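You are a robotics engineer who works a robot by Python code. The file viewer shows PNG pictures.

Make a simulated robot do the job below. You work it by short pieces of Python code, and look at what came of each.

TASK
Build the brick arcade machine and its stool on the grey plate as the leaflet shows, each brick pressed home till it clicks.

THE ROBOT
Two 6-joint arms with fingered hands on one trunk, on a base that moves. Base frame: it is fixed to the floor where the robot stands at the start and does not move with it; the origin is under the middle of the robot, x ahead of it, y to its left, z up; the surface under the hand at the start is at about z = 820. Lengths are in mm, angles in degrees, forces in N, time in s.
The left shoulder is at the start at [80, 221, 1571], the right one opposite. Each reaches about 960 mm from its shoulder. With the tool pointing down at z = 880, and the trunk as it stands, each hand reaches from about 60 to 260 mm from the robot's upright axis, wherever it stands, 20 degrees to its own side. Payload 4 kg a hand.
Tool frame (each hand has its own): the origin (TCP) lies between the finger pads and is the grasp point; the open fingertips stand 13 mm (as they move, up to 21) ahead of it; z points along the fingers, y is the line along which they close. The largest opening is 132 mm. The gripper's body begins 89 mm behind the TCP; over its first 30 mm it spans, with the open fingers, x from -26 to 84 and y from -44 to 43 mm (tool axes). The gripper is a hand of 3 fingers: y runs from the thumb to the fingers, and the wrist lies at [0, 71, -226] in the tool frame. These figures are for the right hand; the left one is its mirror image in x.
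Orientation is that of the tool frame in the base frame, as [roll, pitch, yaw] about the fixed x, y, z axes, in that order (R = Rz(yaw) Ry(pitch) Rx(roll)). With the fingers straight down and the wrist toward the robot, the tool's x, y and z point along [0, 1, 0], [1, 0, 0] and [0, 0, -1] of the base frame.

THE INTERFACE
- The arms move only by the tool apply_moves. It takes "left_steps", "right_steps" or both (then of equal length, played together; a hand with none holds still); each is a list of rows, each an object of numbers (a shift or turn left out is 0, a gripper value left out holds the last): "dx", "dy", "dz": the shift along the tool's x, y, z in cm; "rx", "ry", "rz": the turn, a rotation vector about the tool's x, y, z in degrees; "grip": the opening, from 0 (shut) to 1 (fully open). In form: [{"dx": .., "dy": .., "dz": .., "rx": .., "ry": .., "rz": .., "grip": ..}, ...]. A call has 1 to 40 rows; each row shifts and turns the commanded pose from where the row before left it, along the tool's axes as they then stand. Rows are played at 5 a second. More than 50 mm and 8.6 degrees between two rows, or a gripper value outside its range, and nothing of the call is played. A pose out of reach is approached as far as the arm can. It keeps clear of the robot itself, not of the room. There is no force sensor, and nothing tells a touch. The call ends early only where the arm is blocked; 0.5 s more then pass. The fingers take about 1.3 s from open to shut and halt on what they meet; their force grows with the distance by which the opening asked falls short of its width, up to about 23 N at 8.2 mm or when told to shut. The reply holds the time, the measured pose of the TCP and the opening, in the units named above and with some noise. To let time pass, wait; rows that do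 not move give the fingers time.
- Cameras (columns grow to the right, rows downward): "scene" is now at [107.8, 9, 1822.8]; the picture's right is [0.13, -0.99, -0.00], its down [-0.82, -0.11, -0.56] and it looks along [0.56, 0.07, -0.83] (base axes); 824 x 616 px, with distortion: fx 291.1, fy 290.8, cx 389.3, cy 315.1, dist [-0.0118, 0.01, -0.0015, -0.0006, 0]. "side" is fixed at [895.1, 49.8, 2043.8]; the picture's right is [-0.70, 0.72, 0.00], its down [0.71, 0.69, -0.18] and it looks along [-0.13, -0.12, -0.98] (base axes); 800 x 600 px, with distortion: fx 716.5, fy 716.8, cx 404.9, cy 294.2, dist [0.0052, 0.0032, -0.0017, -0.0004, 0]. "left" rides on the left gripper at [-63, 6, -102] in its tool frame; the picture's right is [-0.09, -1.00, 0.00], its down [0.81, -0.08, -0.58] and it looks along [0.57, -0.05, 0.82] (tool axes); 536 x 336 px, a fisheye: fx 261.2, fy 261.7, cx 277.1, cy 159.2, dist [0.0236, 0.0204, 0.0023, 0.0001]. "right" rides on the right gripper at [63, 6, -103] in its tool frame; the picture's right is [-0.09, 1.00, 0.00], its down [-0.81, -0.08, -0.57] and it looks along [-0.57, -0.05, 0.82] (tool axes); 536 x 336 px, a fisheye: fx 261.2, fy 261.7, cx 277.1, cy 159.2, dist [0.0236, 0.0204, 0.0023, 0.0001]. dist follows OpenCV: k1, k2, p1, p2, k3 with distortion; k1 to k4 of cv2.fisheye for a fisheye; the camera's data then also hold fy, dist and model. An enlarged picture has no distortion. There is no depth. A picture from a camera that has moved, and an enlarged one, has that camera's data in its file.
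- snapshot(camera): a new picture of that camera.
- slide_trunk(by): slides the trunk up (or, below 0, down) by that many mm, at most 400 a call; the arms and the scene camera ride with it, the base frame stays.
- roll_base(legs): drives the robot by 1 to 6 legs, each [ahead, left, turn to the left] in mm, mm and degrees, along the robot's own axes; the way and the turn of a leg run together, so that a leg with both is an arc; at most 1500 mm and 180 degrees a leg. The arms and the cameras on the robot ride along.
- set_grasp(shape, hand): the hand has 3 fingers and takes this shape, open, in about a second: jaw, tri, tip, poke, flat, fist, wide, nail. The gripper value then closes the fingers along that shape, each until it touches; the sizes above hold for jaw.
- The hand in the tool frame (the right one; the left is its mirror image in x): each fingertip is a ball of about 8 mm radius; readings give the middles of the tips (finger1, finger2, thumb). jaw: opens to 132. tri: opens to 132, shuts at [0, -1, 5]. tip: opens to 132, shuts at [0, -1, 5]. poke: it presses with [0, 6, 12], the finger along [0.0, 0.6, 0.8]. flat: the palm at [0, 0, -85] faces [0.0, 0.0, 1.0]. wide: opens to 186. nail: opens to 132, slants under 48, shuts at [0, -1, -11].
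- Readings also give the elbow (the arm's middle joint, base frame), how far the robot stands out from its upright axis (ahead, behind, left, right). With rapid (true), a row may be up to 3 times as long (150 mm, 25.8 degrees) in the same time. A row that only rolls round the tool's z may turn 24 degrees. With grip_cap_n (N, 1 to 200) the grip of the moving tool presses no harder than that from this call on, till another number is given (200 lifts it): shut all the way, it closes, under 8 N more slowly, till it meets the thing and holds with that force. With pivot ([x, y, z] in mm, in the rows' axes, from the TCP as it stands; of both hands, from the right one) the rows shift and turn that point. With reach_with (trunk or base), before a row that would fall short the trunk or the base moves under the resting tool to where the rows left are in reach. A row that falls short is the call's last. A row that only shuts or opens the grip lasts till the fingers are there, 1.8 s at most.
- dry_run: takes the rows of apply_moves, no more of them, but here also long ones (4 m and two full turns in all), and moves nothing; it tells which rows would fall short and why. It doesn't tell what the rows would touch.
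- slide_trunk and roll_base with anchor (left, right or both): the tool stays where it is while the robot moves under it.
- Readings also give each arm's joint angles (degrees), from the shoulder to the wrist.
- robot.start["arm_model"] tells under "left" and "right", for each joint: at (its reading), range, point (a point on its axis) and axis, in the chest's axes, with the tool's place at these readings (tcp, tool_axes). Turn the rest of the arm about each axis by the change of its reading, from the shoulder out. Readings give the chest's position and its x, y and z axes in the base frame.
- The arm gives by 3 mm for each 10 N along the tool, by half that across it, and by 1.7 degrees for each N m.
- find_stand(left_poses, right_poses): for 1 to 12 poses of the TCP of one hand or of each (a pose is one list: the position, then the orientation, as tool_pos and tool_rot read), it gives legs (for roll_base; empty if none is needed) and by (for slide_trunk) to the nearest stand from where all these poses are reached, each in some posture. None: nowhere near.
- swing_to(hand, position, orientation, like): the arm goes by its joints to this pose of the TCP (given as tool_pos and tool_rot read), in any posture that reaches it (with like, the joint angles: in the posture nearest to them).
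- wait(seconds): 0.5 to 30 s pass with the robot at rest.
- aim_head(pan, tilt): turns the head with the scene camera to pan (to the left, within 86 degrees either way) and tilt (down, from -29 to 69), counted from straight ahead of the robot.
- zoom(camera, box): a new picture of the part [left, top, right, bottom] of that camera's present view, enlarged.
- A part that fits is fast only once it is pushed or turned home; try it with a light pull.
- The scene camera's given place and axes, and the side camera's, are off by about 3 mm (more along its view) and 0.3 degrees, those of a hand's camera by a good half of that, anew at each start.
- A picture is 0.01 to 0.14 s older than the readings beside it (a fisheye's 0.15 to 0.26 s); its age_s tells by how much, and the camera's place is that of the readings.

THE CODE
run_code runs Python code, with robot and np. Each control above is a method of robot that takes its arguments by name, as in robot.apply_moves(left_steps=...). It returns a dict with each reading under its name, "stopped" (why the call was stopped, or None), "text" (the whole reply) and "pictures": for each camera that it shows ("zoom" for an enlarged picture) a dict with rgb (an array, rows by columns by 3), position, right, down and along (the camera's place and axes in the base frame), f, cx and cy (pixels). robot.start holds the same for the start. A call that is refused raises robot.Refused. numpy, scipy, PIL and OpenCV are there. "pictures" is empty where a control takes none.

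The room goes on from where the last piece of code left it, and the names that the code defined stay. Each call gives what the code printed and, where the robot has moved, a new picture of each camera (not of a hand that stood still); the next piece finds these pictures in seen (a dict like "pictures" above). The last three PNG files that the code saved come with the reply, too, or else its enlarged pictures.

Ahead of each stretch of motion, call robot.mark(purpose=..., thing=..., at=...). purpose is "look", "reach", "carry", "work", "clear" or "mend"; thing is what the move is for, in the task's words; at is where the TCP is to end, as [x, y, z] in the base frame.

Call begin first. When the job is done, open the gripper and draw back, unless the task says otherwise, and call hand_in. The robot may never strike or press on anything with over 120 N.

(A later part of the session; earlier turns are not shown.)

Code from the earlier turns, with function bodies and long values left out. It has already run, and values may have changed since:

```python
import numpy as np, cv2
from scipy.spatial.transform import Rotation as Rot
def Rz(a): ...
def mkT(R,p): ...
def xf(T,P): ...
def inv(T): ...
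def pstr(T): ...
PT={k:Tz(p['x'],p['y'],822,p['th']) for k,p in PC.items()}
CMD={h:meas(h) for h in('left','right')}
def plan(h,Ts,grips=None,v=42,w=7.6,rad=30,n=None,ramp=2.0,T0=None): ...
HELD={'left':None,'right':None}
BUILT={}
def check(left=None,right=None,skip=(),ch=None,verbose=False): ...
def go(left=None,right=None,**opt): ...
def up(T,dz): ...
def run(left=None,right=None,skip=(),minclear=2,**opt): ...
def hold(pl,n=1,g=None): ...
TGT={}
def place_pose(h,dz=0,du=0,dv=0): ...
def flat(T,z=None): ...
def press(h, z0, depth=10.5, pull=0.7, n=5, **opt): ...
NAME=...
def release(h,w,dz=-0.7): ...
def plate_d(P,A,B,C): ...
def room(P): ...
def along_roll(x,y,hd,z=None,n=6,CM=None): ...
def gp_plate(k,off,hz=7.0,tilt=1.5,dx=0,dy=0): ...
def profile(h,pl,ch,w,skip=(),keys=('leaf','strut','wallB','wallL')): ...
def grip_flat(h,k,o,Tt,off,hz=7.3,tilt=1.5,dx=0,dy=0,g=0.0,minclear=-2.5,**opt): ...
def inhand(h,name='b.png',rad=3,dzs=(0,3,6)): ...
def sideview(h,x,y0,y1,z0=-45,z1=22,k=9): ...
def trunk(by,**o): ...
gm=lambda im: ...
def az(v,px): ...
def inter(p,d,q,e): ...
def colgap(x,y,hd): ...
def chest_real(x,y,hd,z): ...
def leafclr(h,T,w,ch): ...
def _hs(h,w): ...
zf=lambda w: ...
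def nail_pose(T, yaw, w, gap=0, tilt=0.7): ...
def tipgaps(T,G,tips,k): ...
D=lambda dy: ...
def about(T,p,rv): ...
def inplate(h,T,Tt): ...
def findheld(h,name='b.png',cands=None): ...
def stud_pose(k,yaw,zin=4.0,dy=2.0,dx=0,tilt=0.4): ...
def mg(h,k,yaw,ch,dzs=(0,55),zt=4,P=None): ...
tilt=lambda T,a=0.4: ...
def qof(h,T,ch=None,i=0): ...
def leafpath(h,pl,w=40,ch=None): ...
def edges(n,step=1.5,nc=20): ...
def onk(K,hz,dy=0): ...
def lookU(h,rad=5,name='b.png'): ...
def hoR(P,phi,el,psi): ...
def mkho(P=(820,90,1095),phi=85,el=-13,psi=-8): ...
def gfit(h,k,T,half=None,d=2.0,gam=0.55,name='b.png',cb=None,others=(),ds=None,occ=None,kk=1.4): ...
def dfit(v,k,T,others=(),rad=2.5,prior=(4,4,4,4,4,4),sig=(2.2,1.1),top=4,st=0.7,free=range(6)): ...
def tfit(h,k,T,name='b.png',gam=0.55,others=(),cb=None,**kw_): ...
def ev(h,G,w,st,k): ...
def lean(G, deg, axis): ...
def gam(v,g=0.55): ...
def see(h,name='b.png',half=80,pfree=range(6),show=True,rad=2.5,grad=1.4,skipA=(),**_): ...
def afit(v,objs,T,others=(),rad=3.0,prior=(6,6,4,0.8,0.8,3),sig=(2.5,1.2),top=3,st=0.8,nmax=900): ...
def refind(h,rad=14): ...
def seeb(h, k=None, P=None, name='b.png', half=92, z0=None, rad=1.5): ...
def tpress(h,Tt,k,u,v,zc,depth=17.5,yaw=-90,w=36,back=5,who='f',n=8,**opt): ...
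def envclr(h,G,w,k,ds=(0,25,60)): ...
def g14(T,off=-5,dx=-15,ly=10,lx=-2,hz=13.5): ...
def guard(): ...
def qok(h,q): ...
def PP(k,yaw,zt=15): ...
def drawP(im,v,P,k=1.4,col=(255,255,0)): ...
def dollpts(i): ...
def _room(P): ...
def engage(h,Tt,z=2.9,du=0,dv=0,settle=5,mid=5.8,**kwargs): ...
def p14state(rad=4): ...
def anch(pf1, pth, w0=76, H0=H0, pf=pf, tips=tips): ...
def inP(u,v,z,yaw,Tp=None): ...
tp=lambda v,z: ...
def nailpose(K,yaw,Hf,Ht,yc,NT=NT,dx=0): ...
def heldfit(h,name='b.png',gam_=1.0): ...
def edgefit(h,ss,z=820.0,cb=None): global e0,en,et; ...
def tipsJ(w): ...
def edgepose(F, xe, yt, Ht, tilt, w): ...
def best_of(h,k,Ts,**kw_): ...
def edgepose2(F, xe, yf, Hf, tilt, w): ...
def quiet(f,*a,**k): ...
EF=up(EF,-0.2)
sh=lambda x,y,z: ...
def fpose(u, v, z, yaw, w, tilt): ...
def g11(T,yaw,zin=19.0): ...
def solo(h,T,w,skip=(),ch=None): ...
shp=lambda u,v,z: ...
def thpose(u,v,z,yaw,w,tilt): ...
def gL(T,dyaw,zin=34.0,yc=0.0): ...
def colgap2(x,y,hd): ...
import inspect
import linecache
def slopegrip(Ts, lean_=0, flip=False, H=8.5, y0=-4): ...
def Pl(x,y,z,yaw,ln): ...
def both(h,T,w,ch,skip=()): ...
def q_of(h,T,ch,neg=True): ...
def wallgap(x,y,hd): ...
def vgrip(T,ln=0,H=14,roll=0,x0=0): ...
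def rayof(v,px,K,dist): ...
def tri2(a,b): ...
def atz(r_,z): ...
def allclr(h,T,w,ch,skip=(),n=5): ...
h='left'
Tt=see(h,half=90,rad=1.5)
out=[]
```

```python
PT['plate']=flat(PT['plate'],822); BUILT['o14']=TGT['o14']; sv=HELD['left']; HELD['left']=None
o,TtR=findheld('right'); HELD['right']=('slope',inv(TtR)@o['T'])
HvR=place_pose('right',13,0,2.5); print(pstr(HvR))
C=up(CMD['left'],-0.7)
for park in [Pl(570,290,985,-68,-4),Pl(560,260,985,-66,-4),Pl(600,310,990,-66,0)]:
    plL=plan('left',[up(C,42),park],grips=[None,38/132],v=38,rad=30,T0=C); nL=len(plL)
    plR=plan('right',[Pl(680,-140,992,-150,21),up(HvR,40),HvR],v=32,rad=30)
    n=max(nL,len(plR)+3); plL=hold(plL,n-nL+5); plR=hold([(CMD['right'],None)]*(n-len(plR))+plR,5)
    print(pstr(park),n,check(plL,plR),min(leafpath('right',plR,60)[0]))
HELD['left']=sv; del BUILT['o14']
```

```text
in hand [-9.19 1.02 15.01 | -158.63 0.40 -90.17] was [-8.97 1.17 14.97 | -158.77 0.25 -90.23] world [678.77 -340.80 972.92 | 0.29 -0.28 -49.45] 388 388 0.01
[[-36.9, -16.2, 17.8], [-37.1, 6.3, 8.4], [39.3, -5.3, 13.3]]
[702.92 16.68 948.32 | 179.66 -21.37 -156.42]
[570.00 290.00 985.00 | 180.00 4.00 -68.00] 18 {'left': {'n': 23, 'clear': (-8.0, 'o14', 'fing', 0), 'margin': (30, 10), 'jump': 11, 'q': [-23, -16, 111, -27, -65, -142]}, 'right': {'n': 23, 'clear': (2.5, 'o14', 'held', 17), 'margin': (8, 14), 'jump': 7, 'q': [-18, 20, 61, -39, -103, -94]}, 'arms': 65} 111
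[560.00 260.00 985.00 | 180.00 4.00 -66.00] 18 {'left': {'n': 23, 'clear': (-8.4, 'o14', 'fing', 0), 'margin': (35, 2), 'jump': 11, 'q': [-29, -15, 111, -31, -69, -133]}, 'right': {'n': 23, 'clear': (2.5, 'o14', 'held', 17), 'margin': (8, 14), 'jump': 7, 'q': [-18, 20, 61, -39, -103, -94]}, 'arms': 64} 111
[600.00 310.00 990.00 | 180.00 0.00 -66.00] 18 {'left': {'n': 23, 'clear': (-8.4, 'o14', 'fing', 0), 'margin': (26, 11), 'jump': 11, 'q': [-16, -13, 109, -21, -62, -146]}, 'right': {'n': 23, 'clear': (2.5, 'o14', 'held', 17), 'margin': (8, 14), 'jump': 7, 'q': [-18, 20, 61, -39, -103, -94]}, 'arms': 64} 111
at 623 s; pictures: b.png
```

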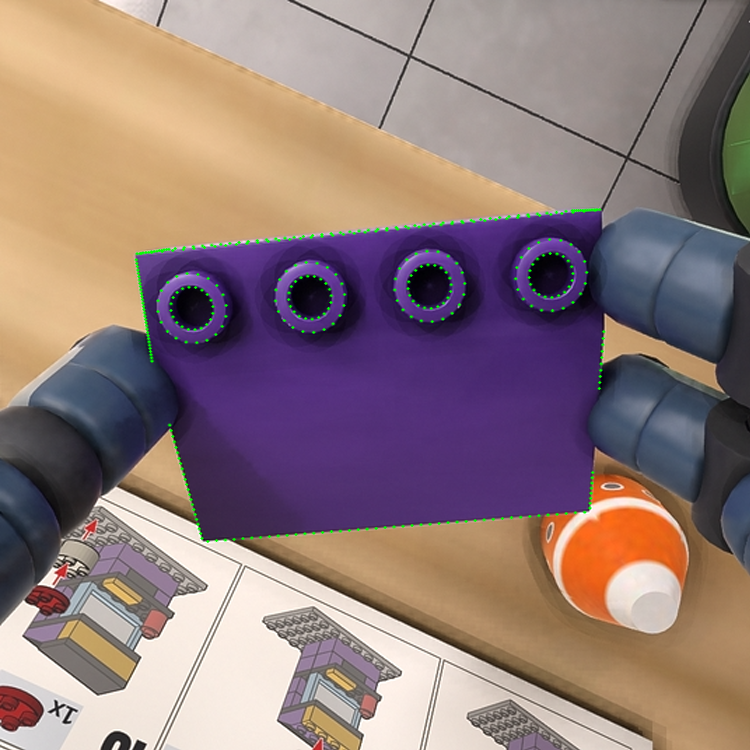

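```python
r=release('left',26)
HvR=place_pose('right',13,0,6)
plL=plan('left',[up(CMD['left'],42),Pl(570,290,985,-68,-4)],grips=[None,38/132],v=38,rad=30); nL=len(plL)
plR=plan('right',[Pl(685,-140,992,-150,21),up(HvR,38),HvR],v=32,rad=30)
n=max(nL,len(plR)+3); plL=hold(plL,n-nL+5); plR=hold([(CMD['right'],None)]*(n-len(plR))+plR,5)
robot.mark(purpose='carry',thing=NAME['slope'],at=place_pose('right')[:3,3].round().tolist())
r=run(plL,plR,minclear=1)
Tt=see('right',half=90,rad=5)
```

```text
left t 624.6 at [673.7, 5.6, 933.2] [-179.3, 8.6, -65.5] err [0.1 0.2 0.3] w 26.5 [[-12.4, 20.3, 4.6], [11.9, 21.3, 5.1], [0.2, -22.7, 4.2]]
{'left': {'n': 23, 'clear': (4.6, 'o14', 'fing', 0), 'margin': (30, 10), 'jump': 11, 'q': [-23, -15, 111, -27, -65, -142]}, 'right': {'n': 23, 'clear': (6.0, 'o14', 'held', 17), 'margin': (9, 14), 'jump': 6, 'q': [-18, 21, 60, -39, -102, -94]}, 'arms': 65} 
left t 630.1 at [570.8, 290.9, 985.1] [179.8, 4.1, -68.3] err [0.8 0.9 0.1] w 36.8 [[-12.0, 26.0, 5.4], [12.2, 27.2, 4.7], [0.4, -27.8, 3.7]]
right t 630.1 at [706.6, 18.6, 947.7] [180.0, -21.8, -156.2] err [ 0.5  0.5 -0.6] w 58.4 [[12.5, 37.9, 4.6], [-11.9, 38.2, 5.1], [0.5, -38.2, 4.3]]
off target [0.89 7.65 12.12 | -0.44 -0.06 0.31] | in hand [-8.94 1.04 14.74 | -158.58 0.26 -90.21] | plate [702.75 1.25 821.44 | 0.09 -0.08 -66.39]
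   tool [708.64 19.34 946.57 | 179.98 -21.77 -156.37] cmd [706.12 18.09 948.32 | 179.66 -21.37 -156.42] score 5.88 n 1363 1369 0.13 tips [[-36.9, -16.1, 17.4], [-37.1, 6.5, 8.0], [39.2, -5.2, 13.1]]
at 630 s; pictures: scene, right, left, side, b.png
```

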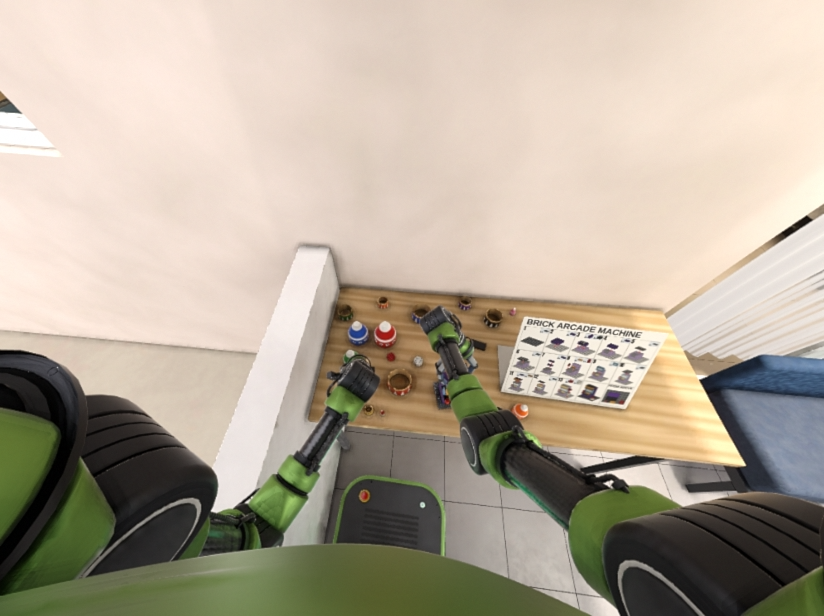

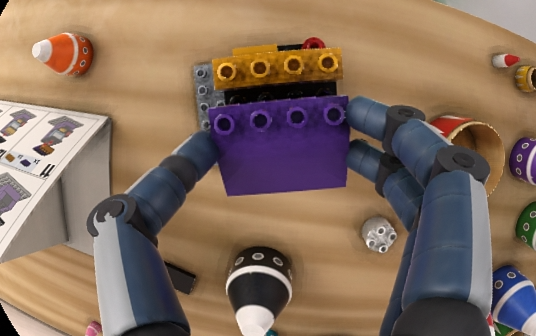

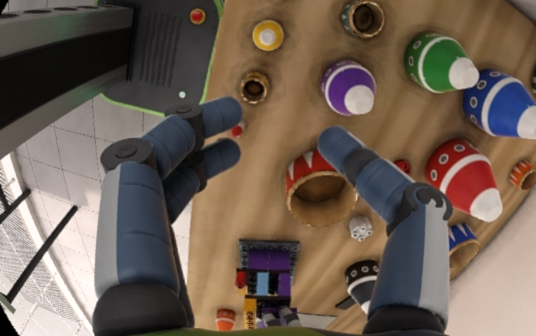

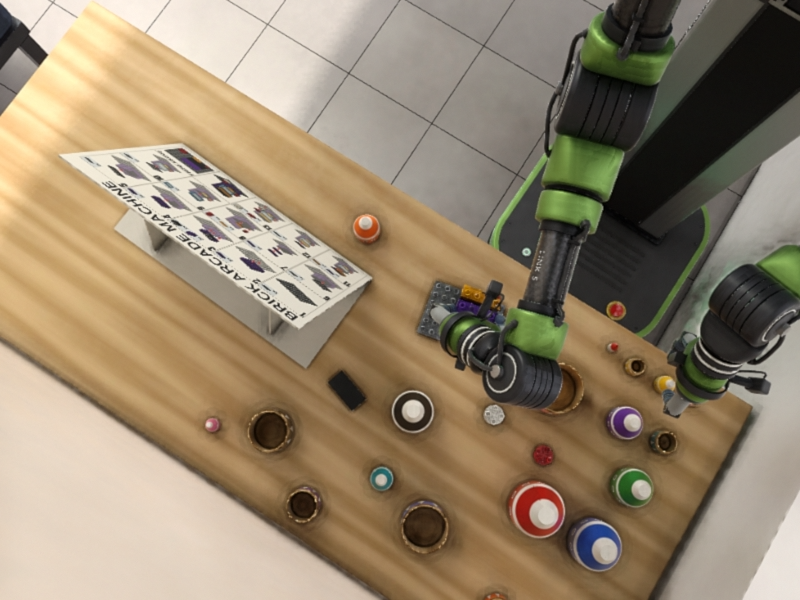

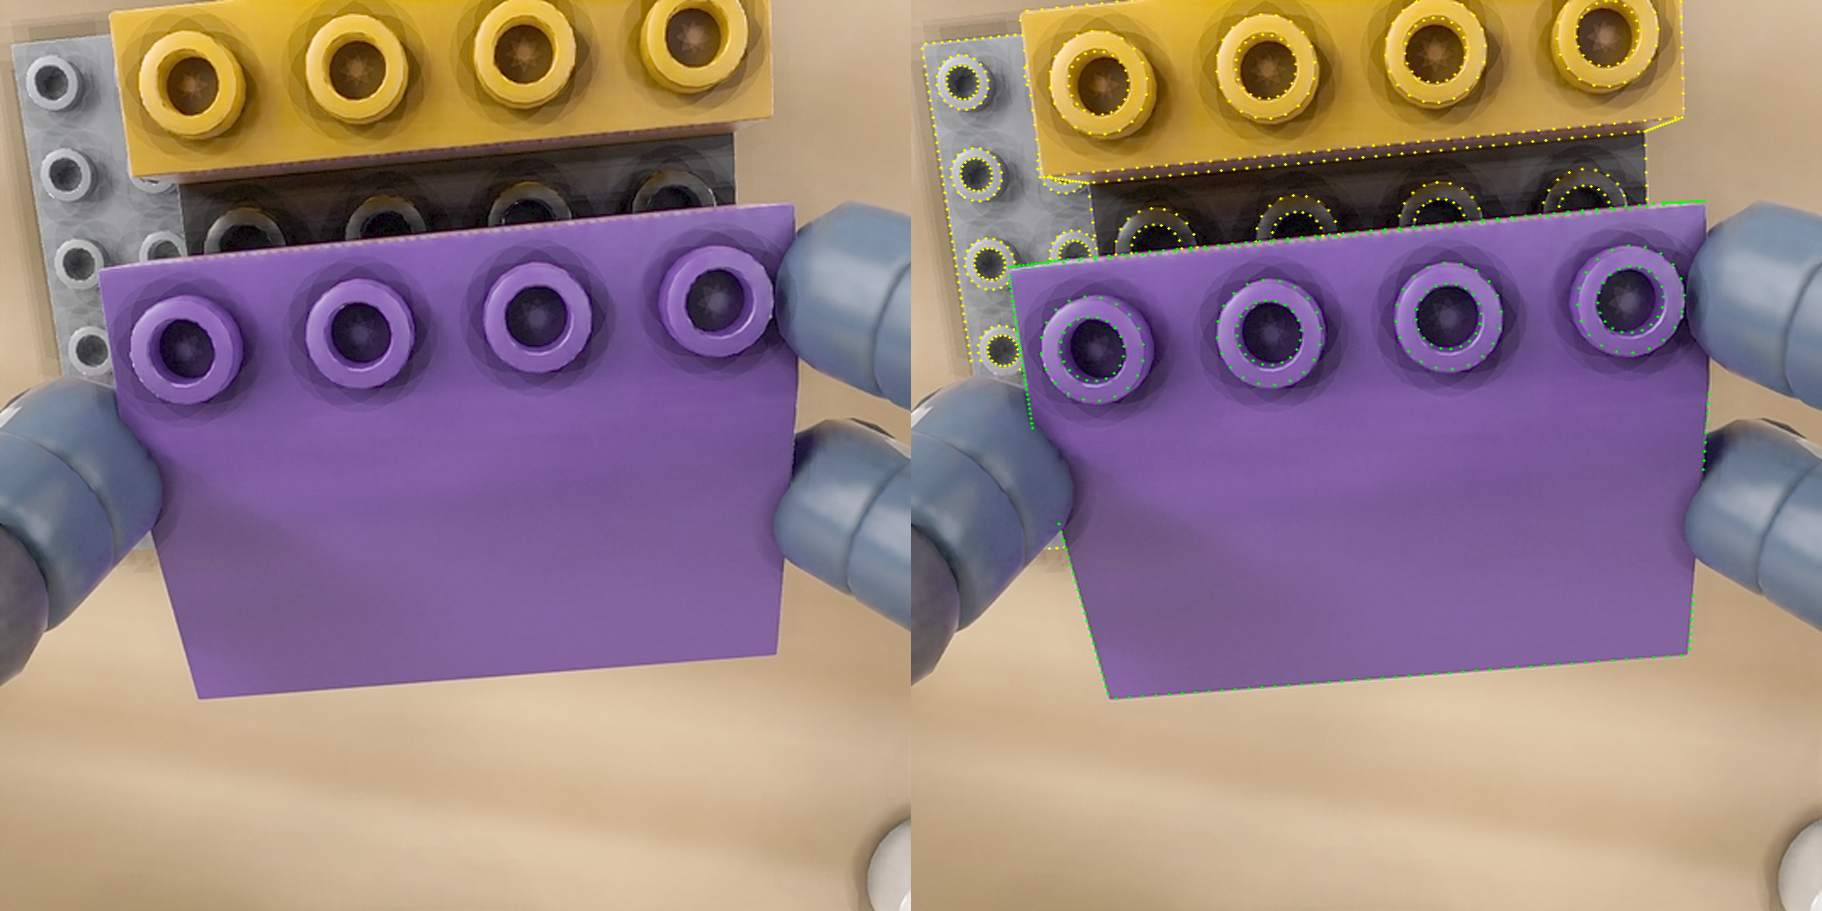

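```python
h='right'; CMD[h]=Tt
pl=hold(plan(h,[place_pose(h,6.2,0,0.5)],n=3,ramp=1),3); pl=hold(pl+plan(h,[place_pose(h,3.0,0,0.1)],n=2,ramp=0.5,T0=pl[-1][0]),5)
r=go(right=pl); Tt=see(h,half=90,rad=1.5)
```

```text
right t 632.7 at [701.0, 16.9, 940.0] [179.6, -21.2, -156.1] err [-0.3 -0.2  2.6] w 58.4 [[12.5, 37.9, 4.6], [-11.9, 38.2, 5.1], [0.5, -38.2, 4.3]]
off target [-0.81 1.29 4.24 | 0.33 0.27 0.31] | in hand [-8.95 1.01 14.56 | -158.36 0.30 -90.17] | plate [702.87 0.86 822.56 | 0.17 -0.17 -66.41]
   tool [701.87 17.89 939.57 | 179.67 -21.15 -156.25] cmd [701.26 17.06 937.42 | 179.91 -21.32 -156.65] score 6.06 n 1235 1236 0.11 tips [[-36.9, -16.1, 17.3], [-37.1, 6.4, 7.8], [39.2, -5.2, 12.9]]
at 633 s; pictures: scene, right, side, b.png
```

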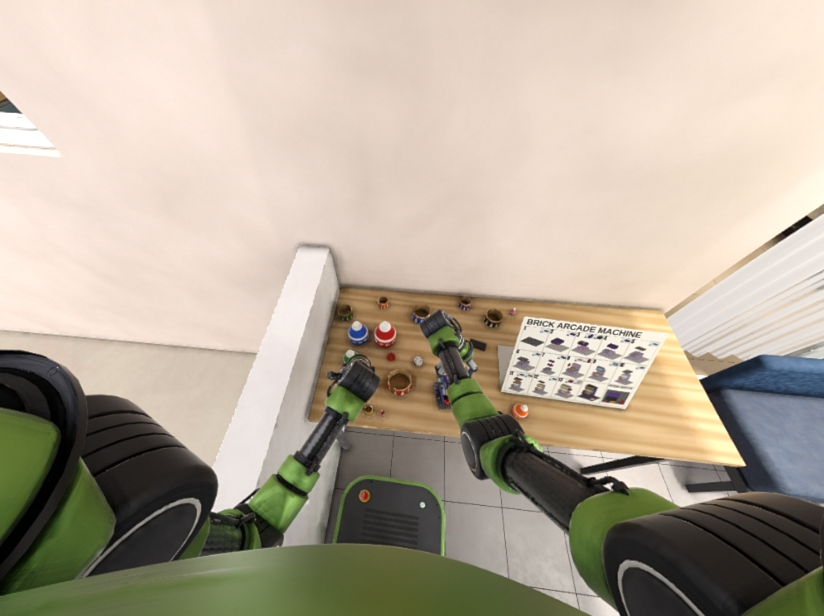

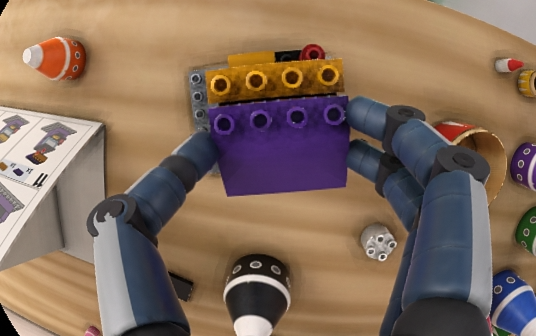

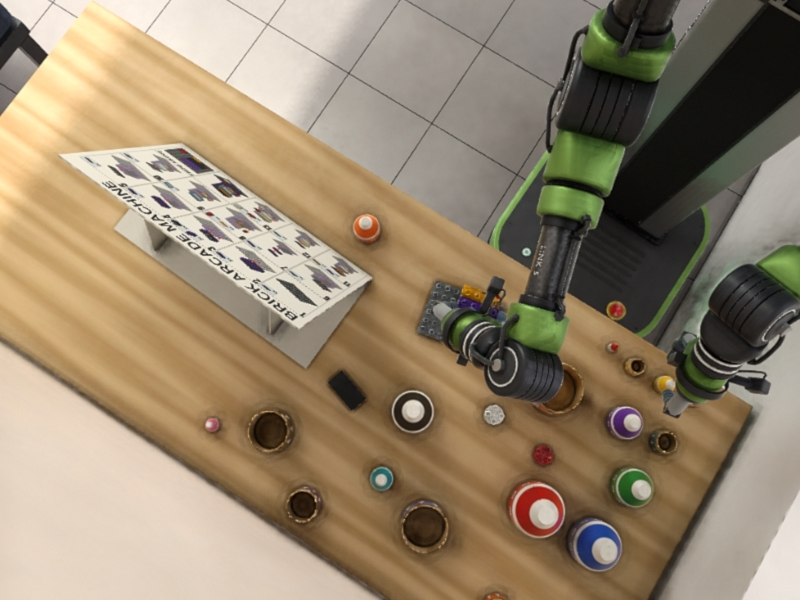

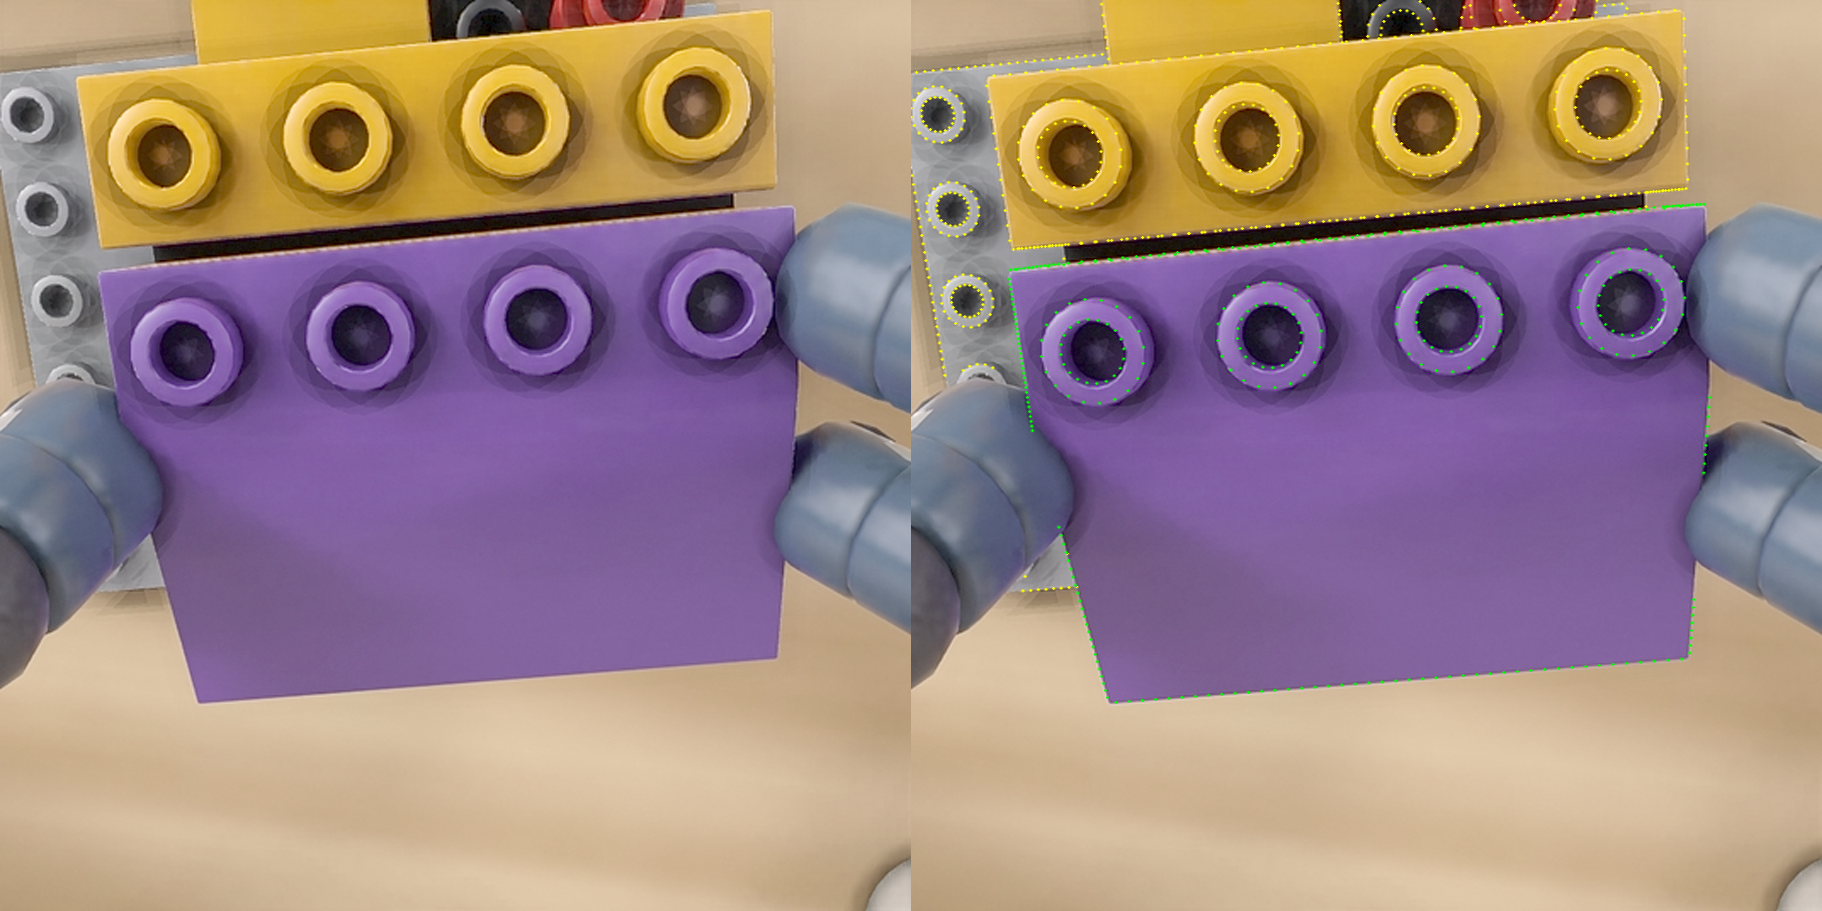

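```python
def nudge(h,du,dv,dz,dth=0,C=None):
    C=CMD[h] if C is None else C; k,G=HELD[h]; p=(C@G)[:3,3]; R=Rz(np.radians(dth)); return mkT(R@C[:3,:3],p+R@(C[:3,3]-p)+flat(PT['plate'])[:3,:3]@[du,dv,dz])
C=CMD[h].copy()
pl=[(nudge(h,0.2,-0.3,2.4,0,C),None)]+[(nudge(h,0.8,-1.35,2.4,-0.3,C),None)]*3+[(nudge(h,0.8,-1.35,1.0,-0.3,C),None)]+[(nudge(h,0.8,-1.35,-0.2,-0.3,C),None)]*5
r=go(right=pl); Tt=see(h,half=90,rad=1.5)
```

```text
right t 634.8 at [699.4, 16.8, 938.5] [179.7, -21.4, -156.7] err [-0.9  1.   1.3] w 58.4 [[12.5, 37.9, 4.6], [-11.9, 38.2, 5.1], [0.5, -38.2, 4.3]]
off target [-1.38 -0.17 4.17 | 0.36 0.03 -0.11] | in hand [-8.90 0.97 14.45 | -158.34 0.44 -90.10] | plate [701.60 -0.77 821.40 | 0.05 -0.09 -66.47]
   tool [699.31 16.22 938.23 | 179.67 -21.25 -156.72] cmd [700.33 15.80 937.22 | 179.91 -21.32 -156.95] score 5.92 n 1143 1148 0.12 tips [[-36.9, -16.1, 17.3], [-37.1, 6.4, 7.8], [39.2, -5.2, 12.6]]
at 635 s; pictures: scene, side, b.png
```

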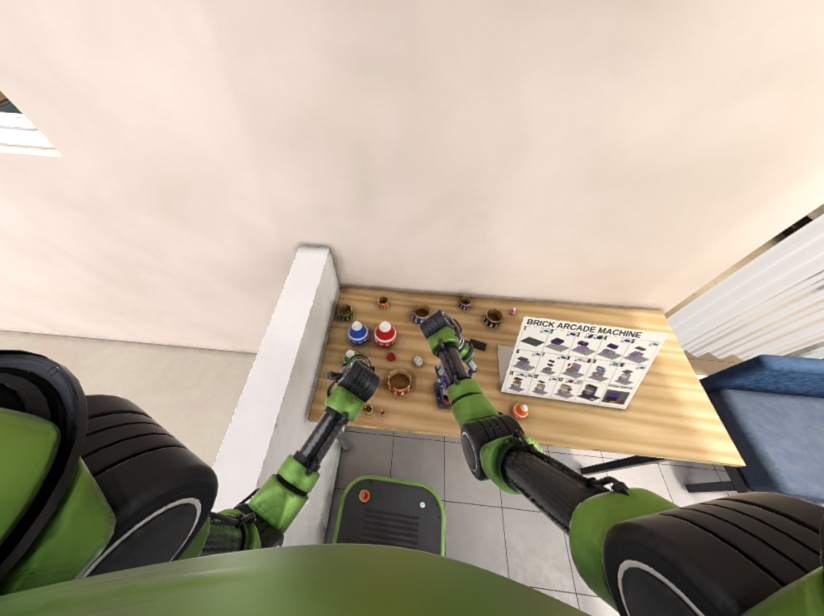

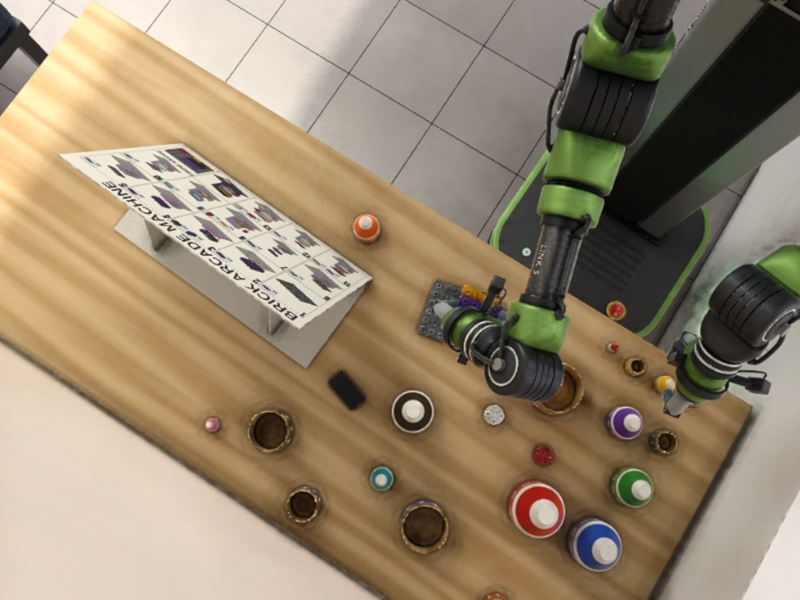

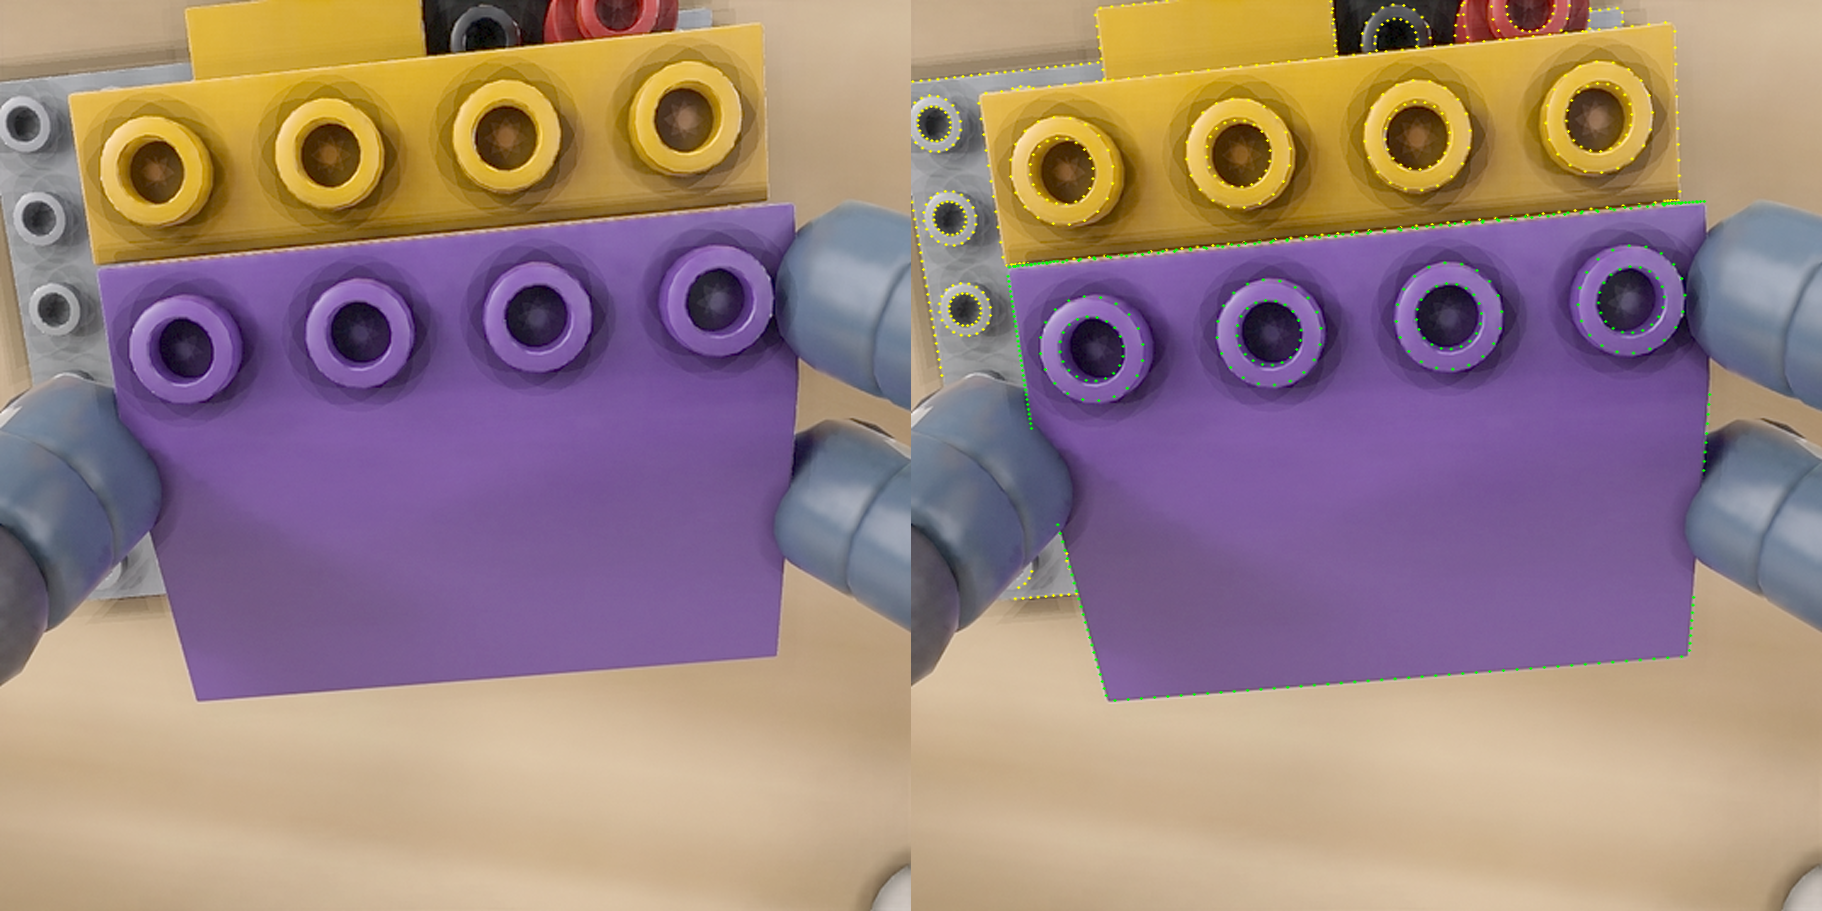

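```python
C=CMD[h].copy()
pl=[(nudge(h,0,0.1,2.4,0,C),None)]*2+[(nudge(h,1.4,0.2,2.4,0,C),None)]*5
r=go(right=pl); Tt=see(h,half=90,rad=1.5)
```

```text
right t 636.3 at [699.9, 16.0, 941.2] [179.6, -21.3, -156.7] err [-1.2  1.4  1.6] w 58.4 [[12.5, 37.9, 4.6], [-11.9, 38.2, 5.1], [0.5, -38.2, 4.3]]
off target [0.16 0.33 6.07 | -0.03 0.31 -0.08] | in hand [-8.92 1.01 14.67 | -158.67 0.26 -90.17] | plate [702.40 1.76 820.96 | 0.10 -0.08 -66.56]
   tool [701.22 17.47 939.92 | 179.57 -21.26 -156.74] cmd [701.07 14.60 939.62 | 179.91 -21.32 -156.95] score 5.74 n 1160 1165 0.12 tips [[-36.9, -16.1, 17.3], [-37.1, 6.4, 7.9], [39.2, -5.2, 13.0]]
at 636 s; pictures: scene, side, b.png
```

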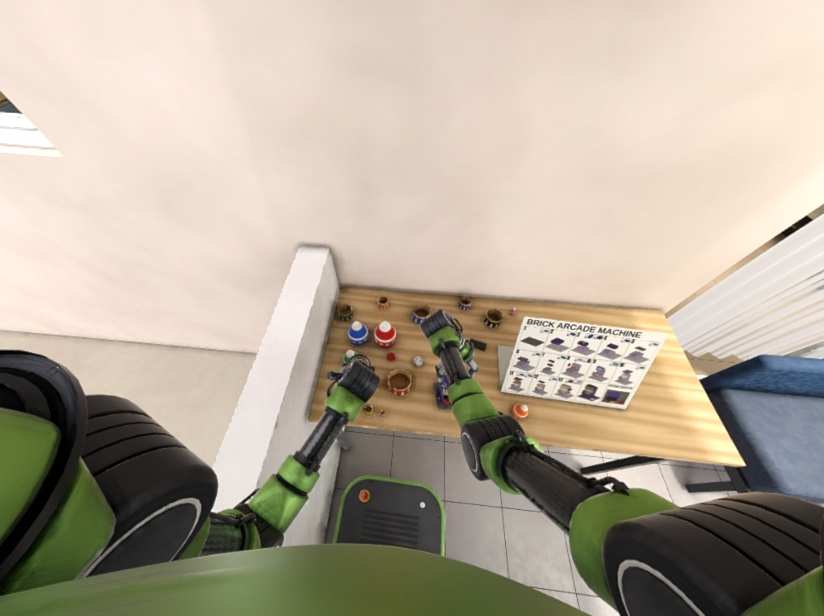

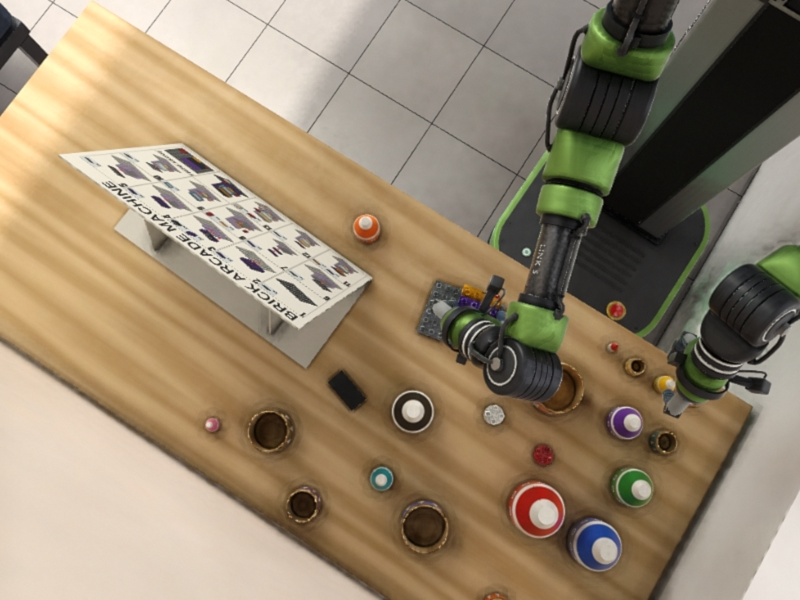

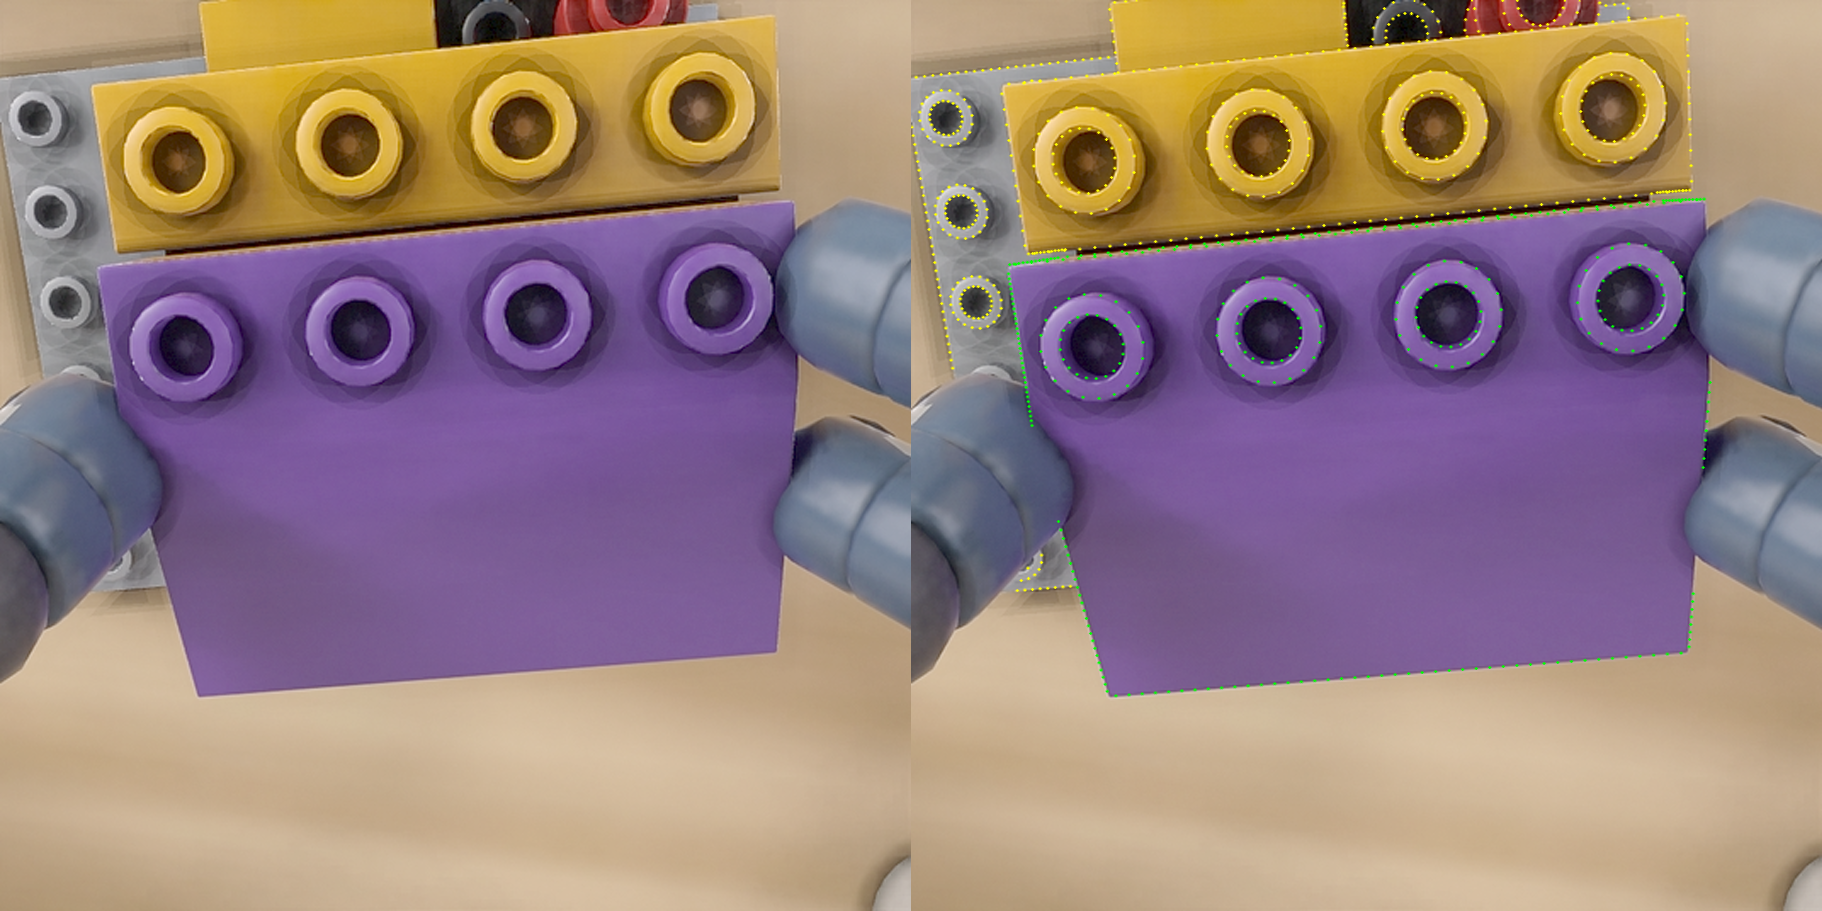

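```python
C=CMD[h].copy()
pl=[(nudge(h,0,-0.2,-1.6,0,C),None)]+[(nudge(h,0,-0.25,-3.5,0,C),None)]*5
r=go(right=pl); Tt=see(h,half=90,rad=1.5)
```

```text
right t 637.6 at [697.7, 16.6, 938.7] [179.6, -21.3, -156.7] err [-3.1  2.1  2.6] w 58.4 [[12.5, 37.9, 4.6], [-11.9, 38.2, 5.1], [0.5, -38.2, 4.3]]
off target [-0.07 0.01 3.76 | 0.18 0.29 -0.07] | in hand [-8.79 0.98 14.44 | -158.50 0.28 -90.21] | plate [701.99 0.52 822.32 | 0.04 -0.04 -66.49]
   tool [700.55 16.31 938.71 | 179.55 -21.29 -156.69] cmd [700.84 14.50 936.12 | 179.91 -21.32 -156.95] score 5.87 n 1149 1150 0.11 tips [[-36.9, -16.0, 17.1], [-37.2, 6.5, 7.7], [39.2, -5.1, 12.7]]
at 638 s; pictures: scene, side, b.png
```

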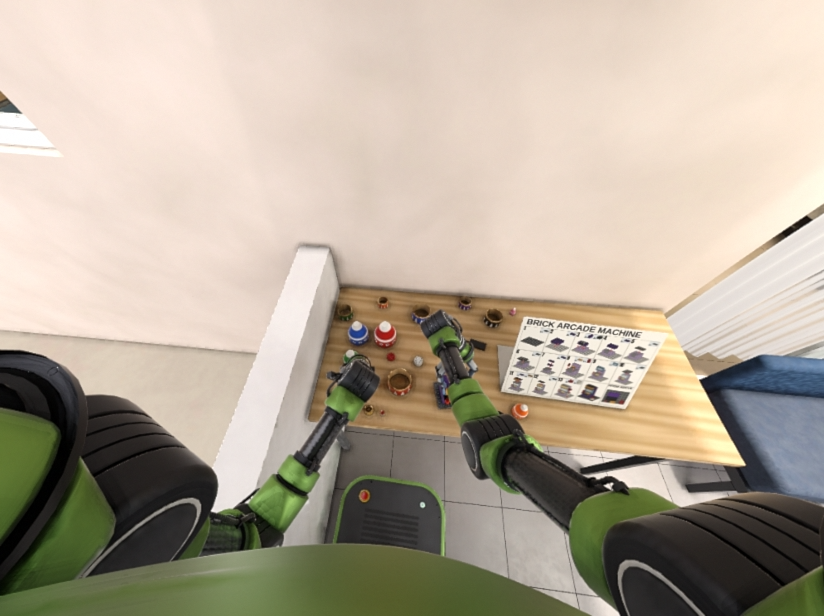

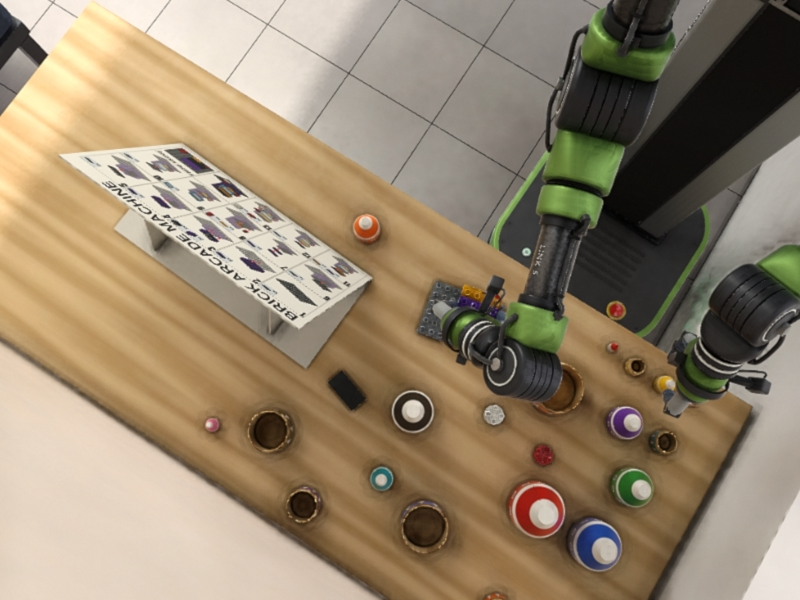

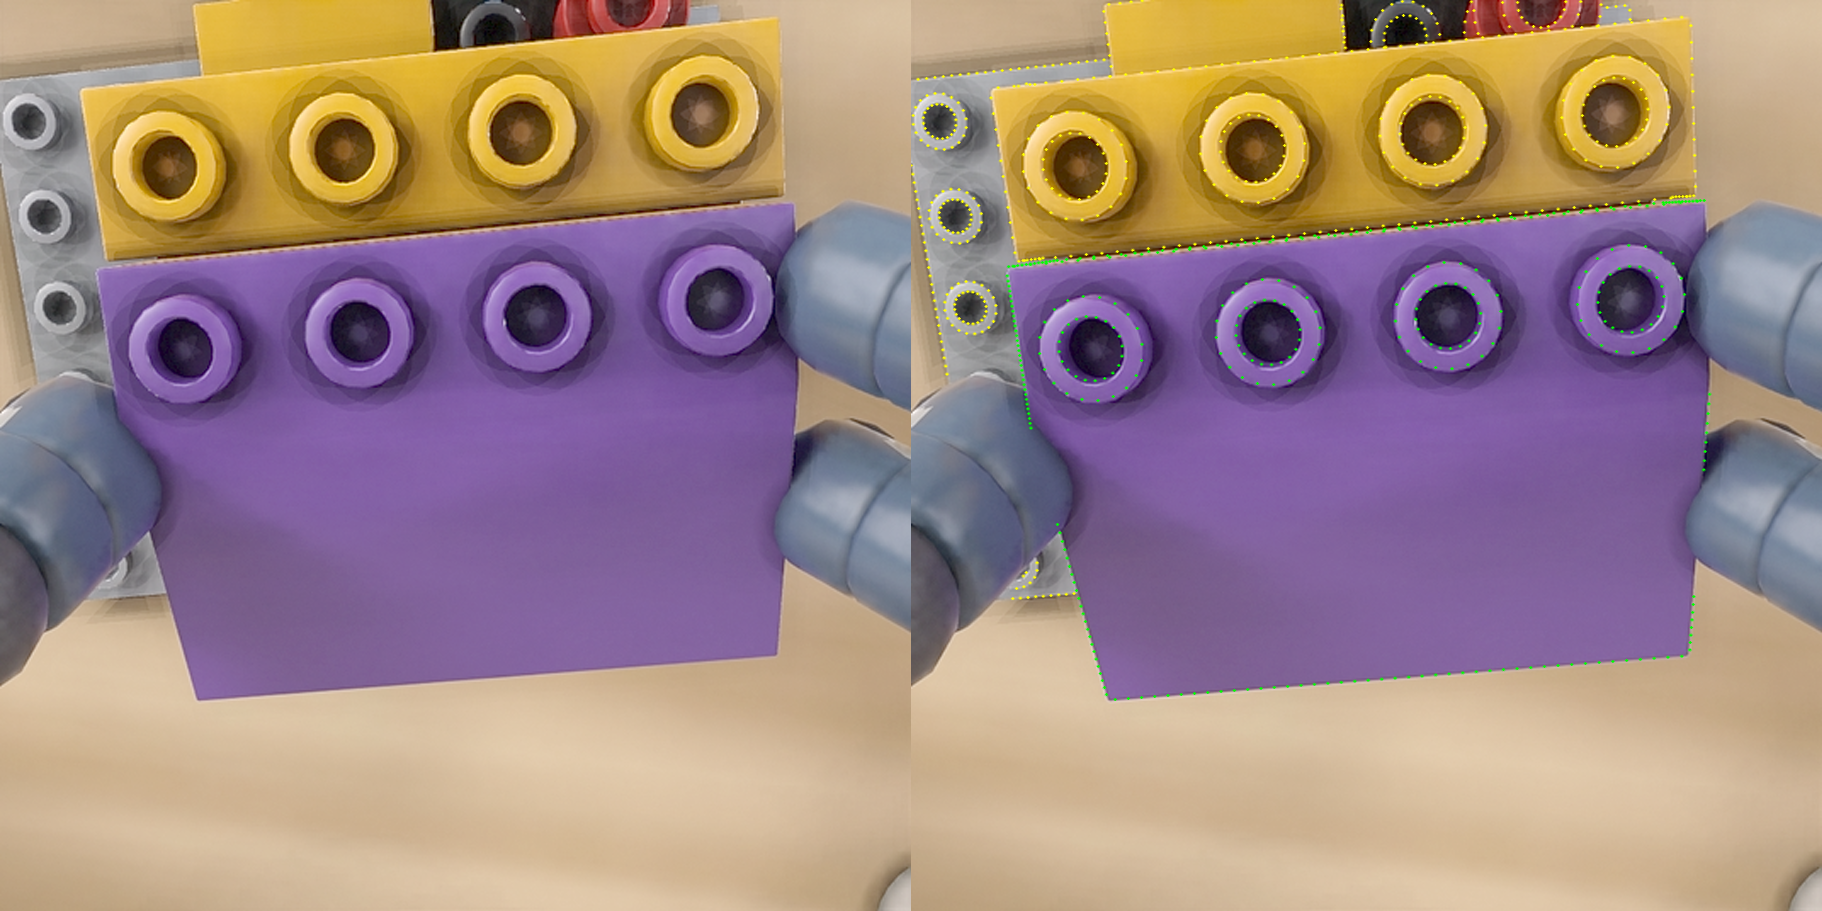

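```python
def rotw(T,p,axis,deg):
    R=Rot.from_rotvec(np.radians(deg)*np.array(axis,float)/np.linalg.norm(axis)).as_matrix(); return mkT(R@T[:3,:3],p+R@(T[:3,3]-p))
C=CMD[h].copy(); PT['plate']=flat(PT['plate'],PT['plate'][2,3]); U=PT['plate'][:3,0]
z0=2.6; dep=14.5
lo=nudge(h,0,-0.17*dep,-z0-dep,0,C); lo=rotw(lo,xf(lo,[0,0,4.6]),U,-1.0); hi=nudge(h,0,0,-z0+0.6,0,C)
pl=[(C,0.0)]+hold(plan(h,[lo],n=7,ramp=1.5),2)+hold(plan(h,[hi],n=4,ramp=1,T0=lo),4)
robot.mark(purpose='work',thing=NAME['slope'],at=up(C,-z0)[:3,3].round().tolist())
r=go(right=pl,grip_cap_n=23); Tt=see(h,half=90,rad=1.5)
```

```text
right t 641.3 at [697.9, 14.6, 936.5] [179.7, -21.4, -156.6] err [-2.9  0.1  2.4] w 58.1 [[12.5, 37.9, 4.6], [-11.9, 38.2, 5.1], [-0.3, -37.3, 3.1]]
off target [-0.05 -0.13 3.01 | 0.46 0.24 -0.09] | in hand [-6.19 1.66 7.06 | -157.41 0.27 -90.13] | plate [703.41 1.98 826.68 | 0.91 -0.21 -66.49]
   tool [700.33 16.72 934.55 | 179.75 -21.22 -156.71] cmd [700.84 14.50 934.12 | 179.91 -21.32 -156.95] score 5.52 n 1201 1206 0.21 tips [[-36.3, -16.2, 9.6], [-36.5, 6.2, -0.3], [39.0, -4.1, 5.8]]
at 641 s; pictures: scene, right, side, b.png
```

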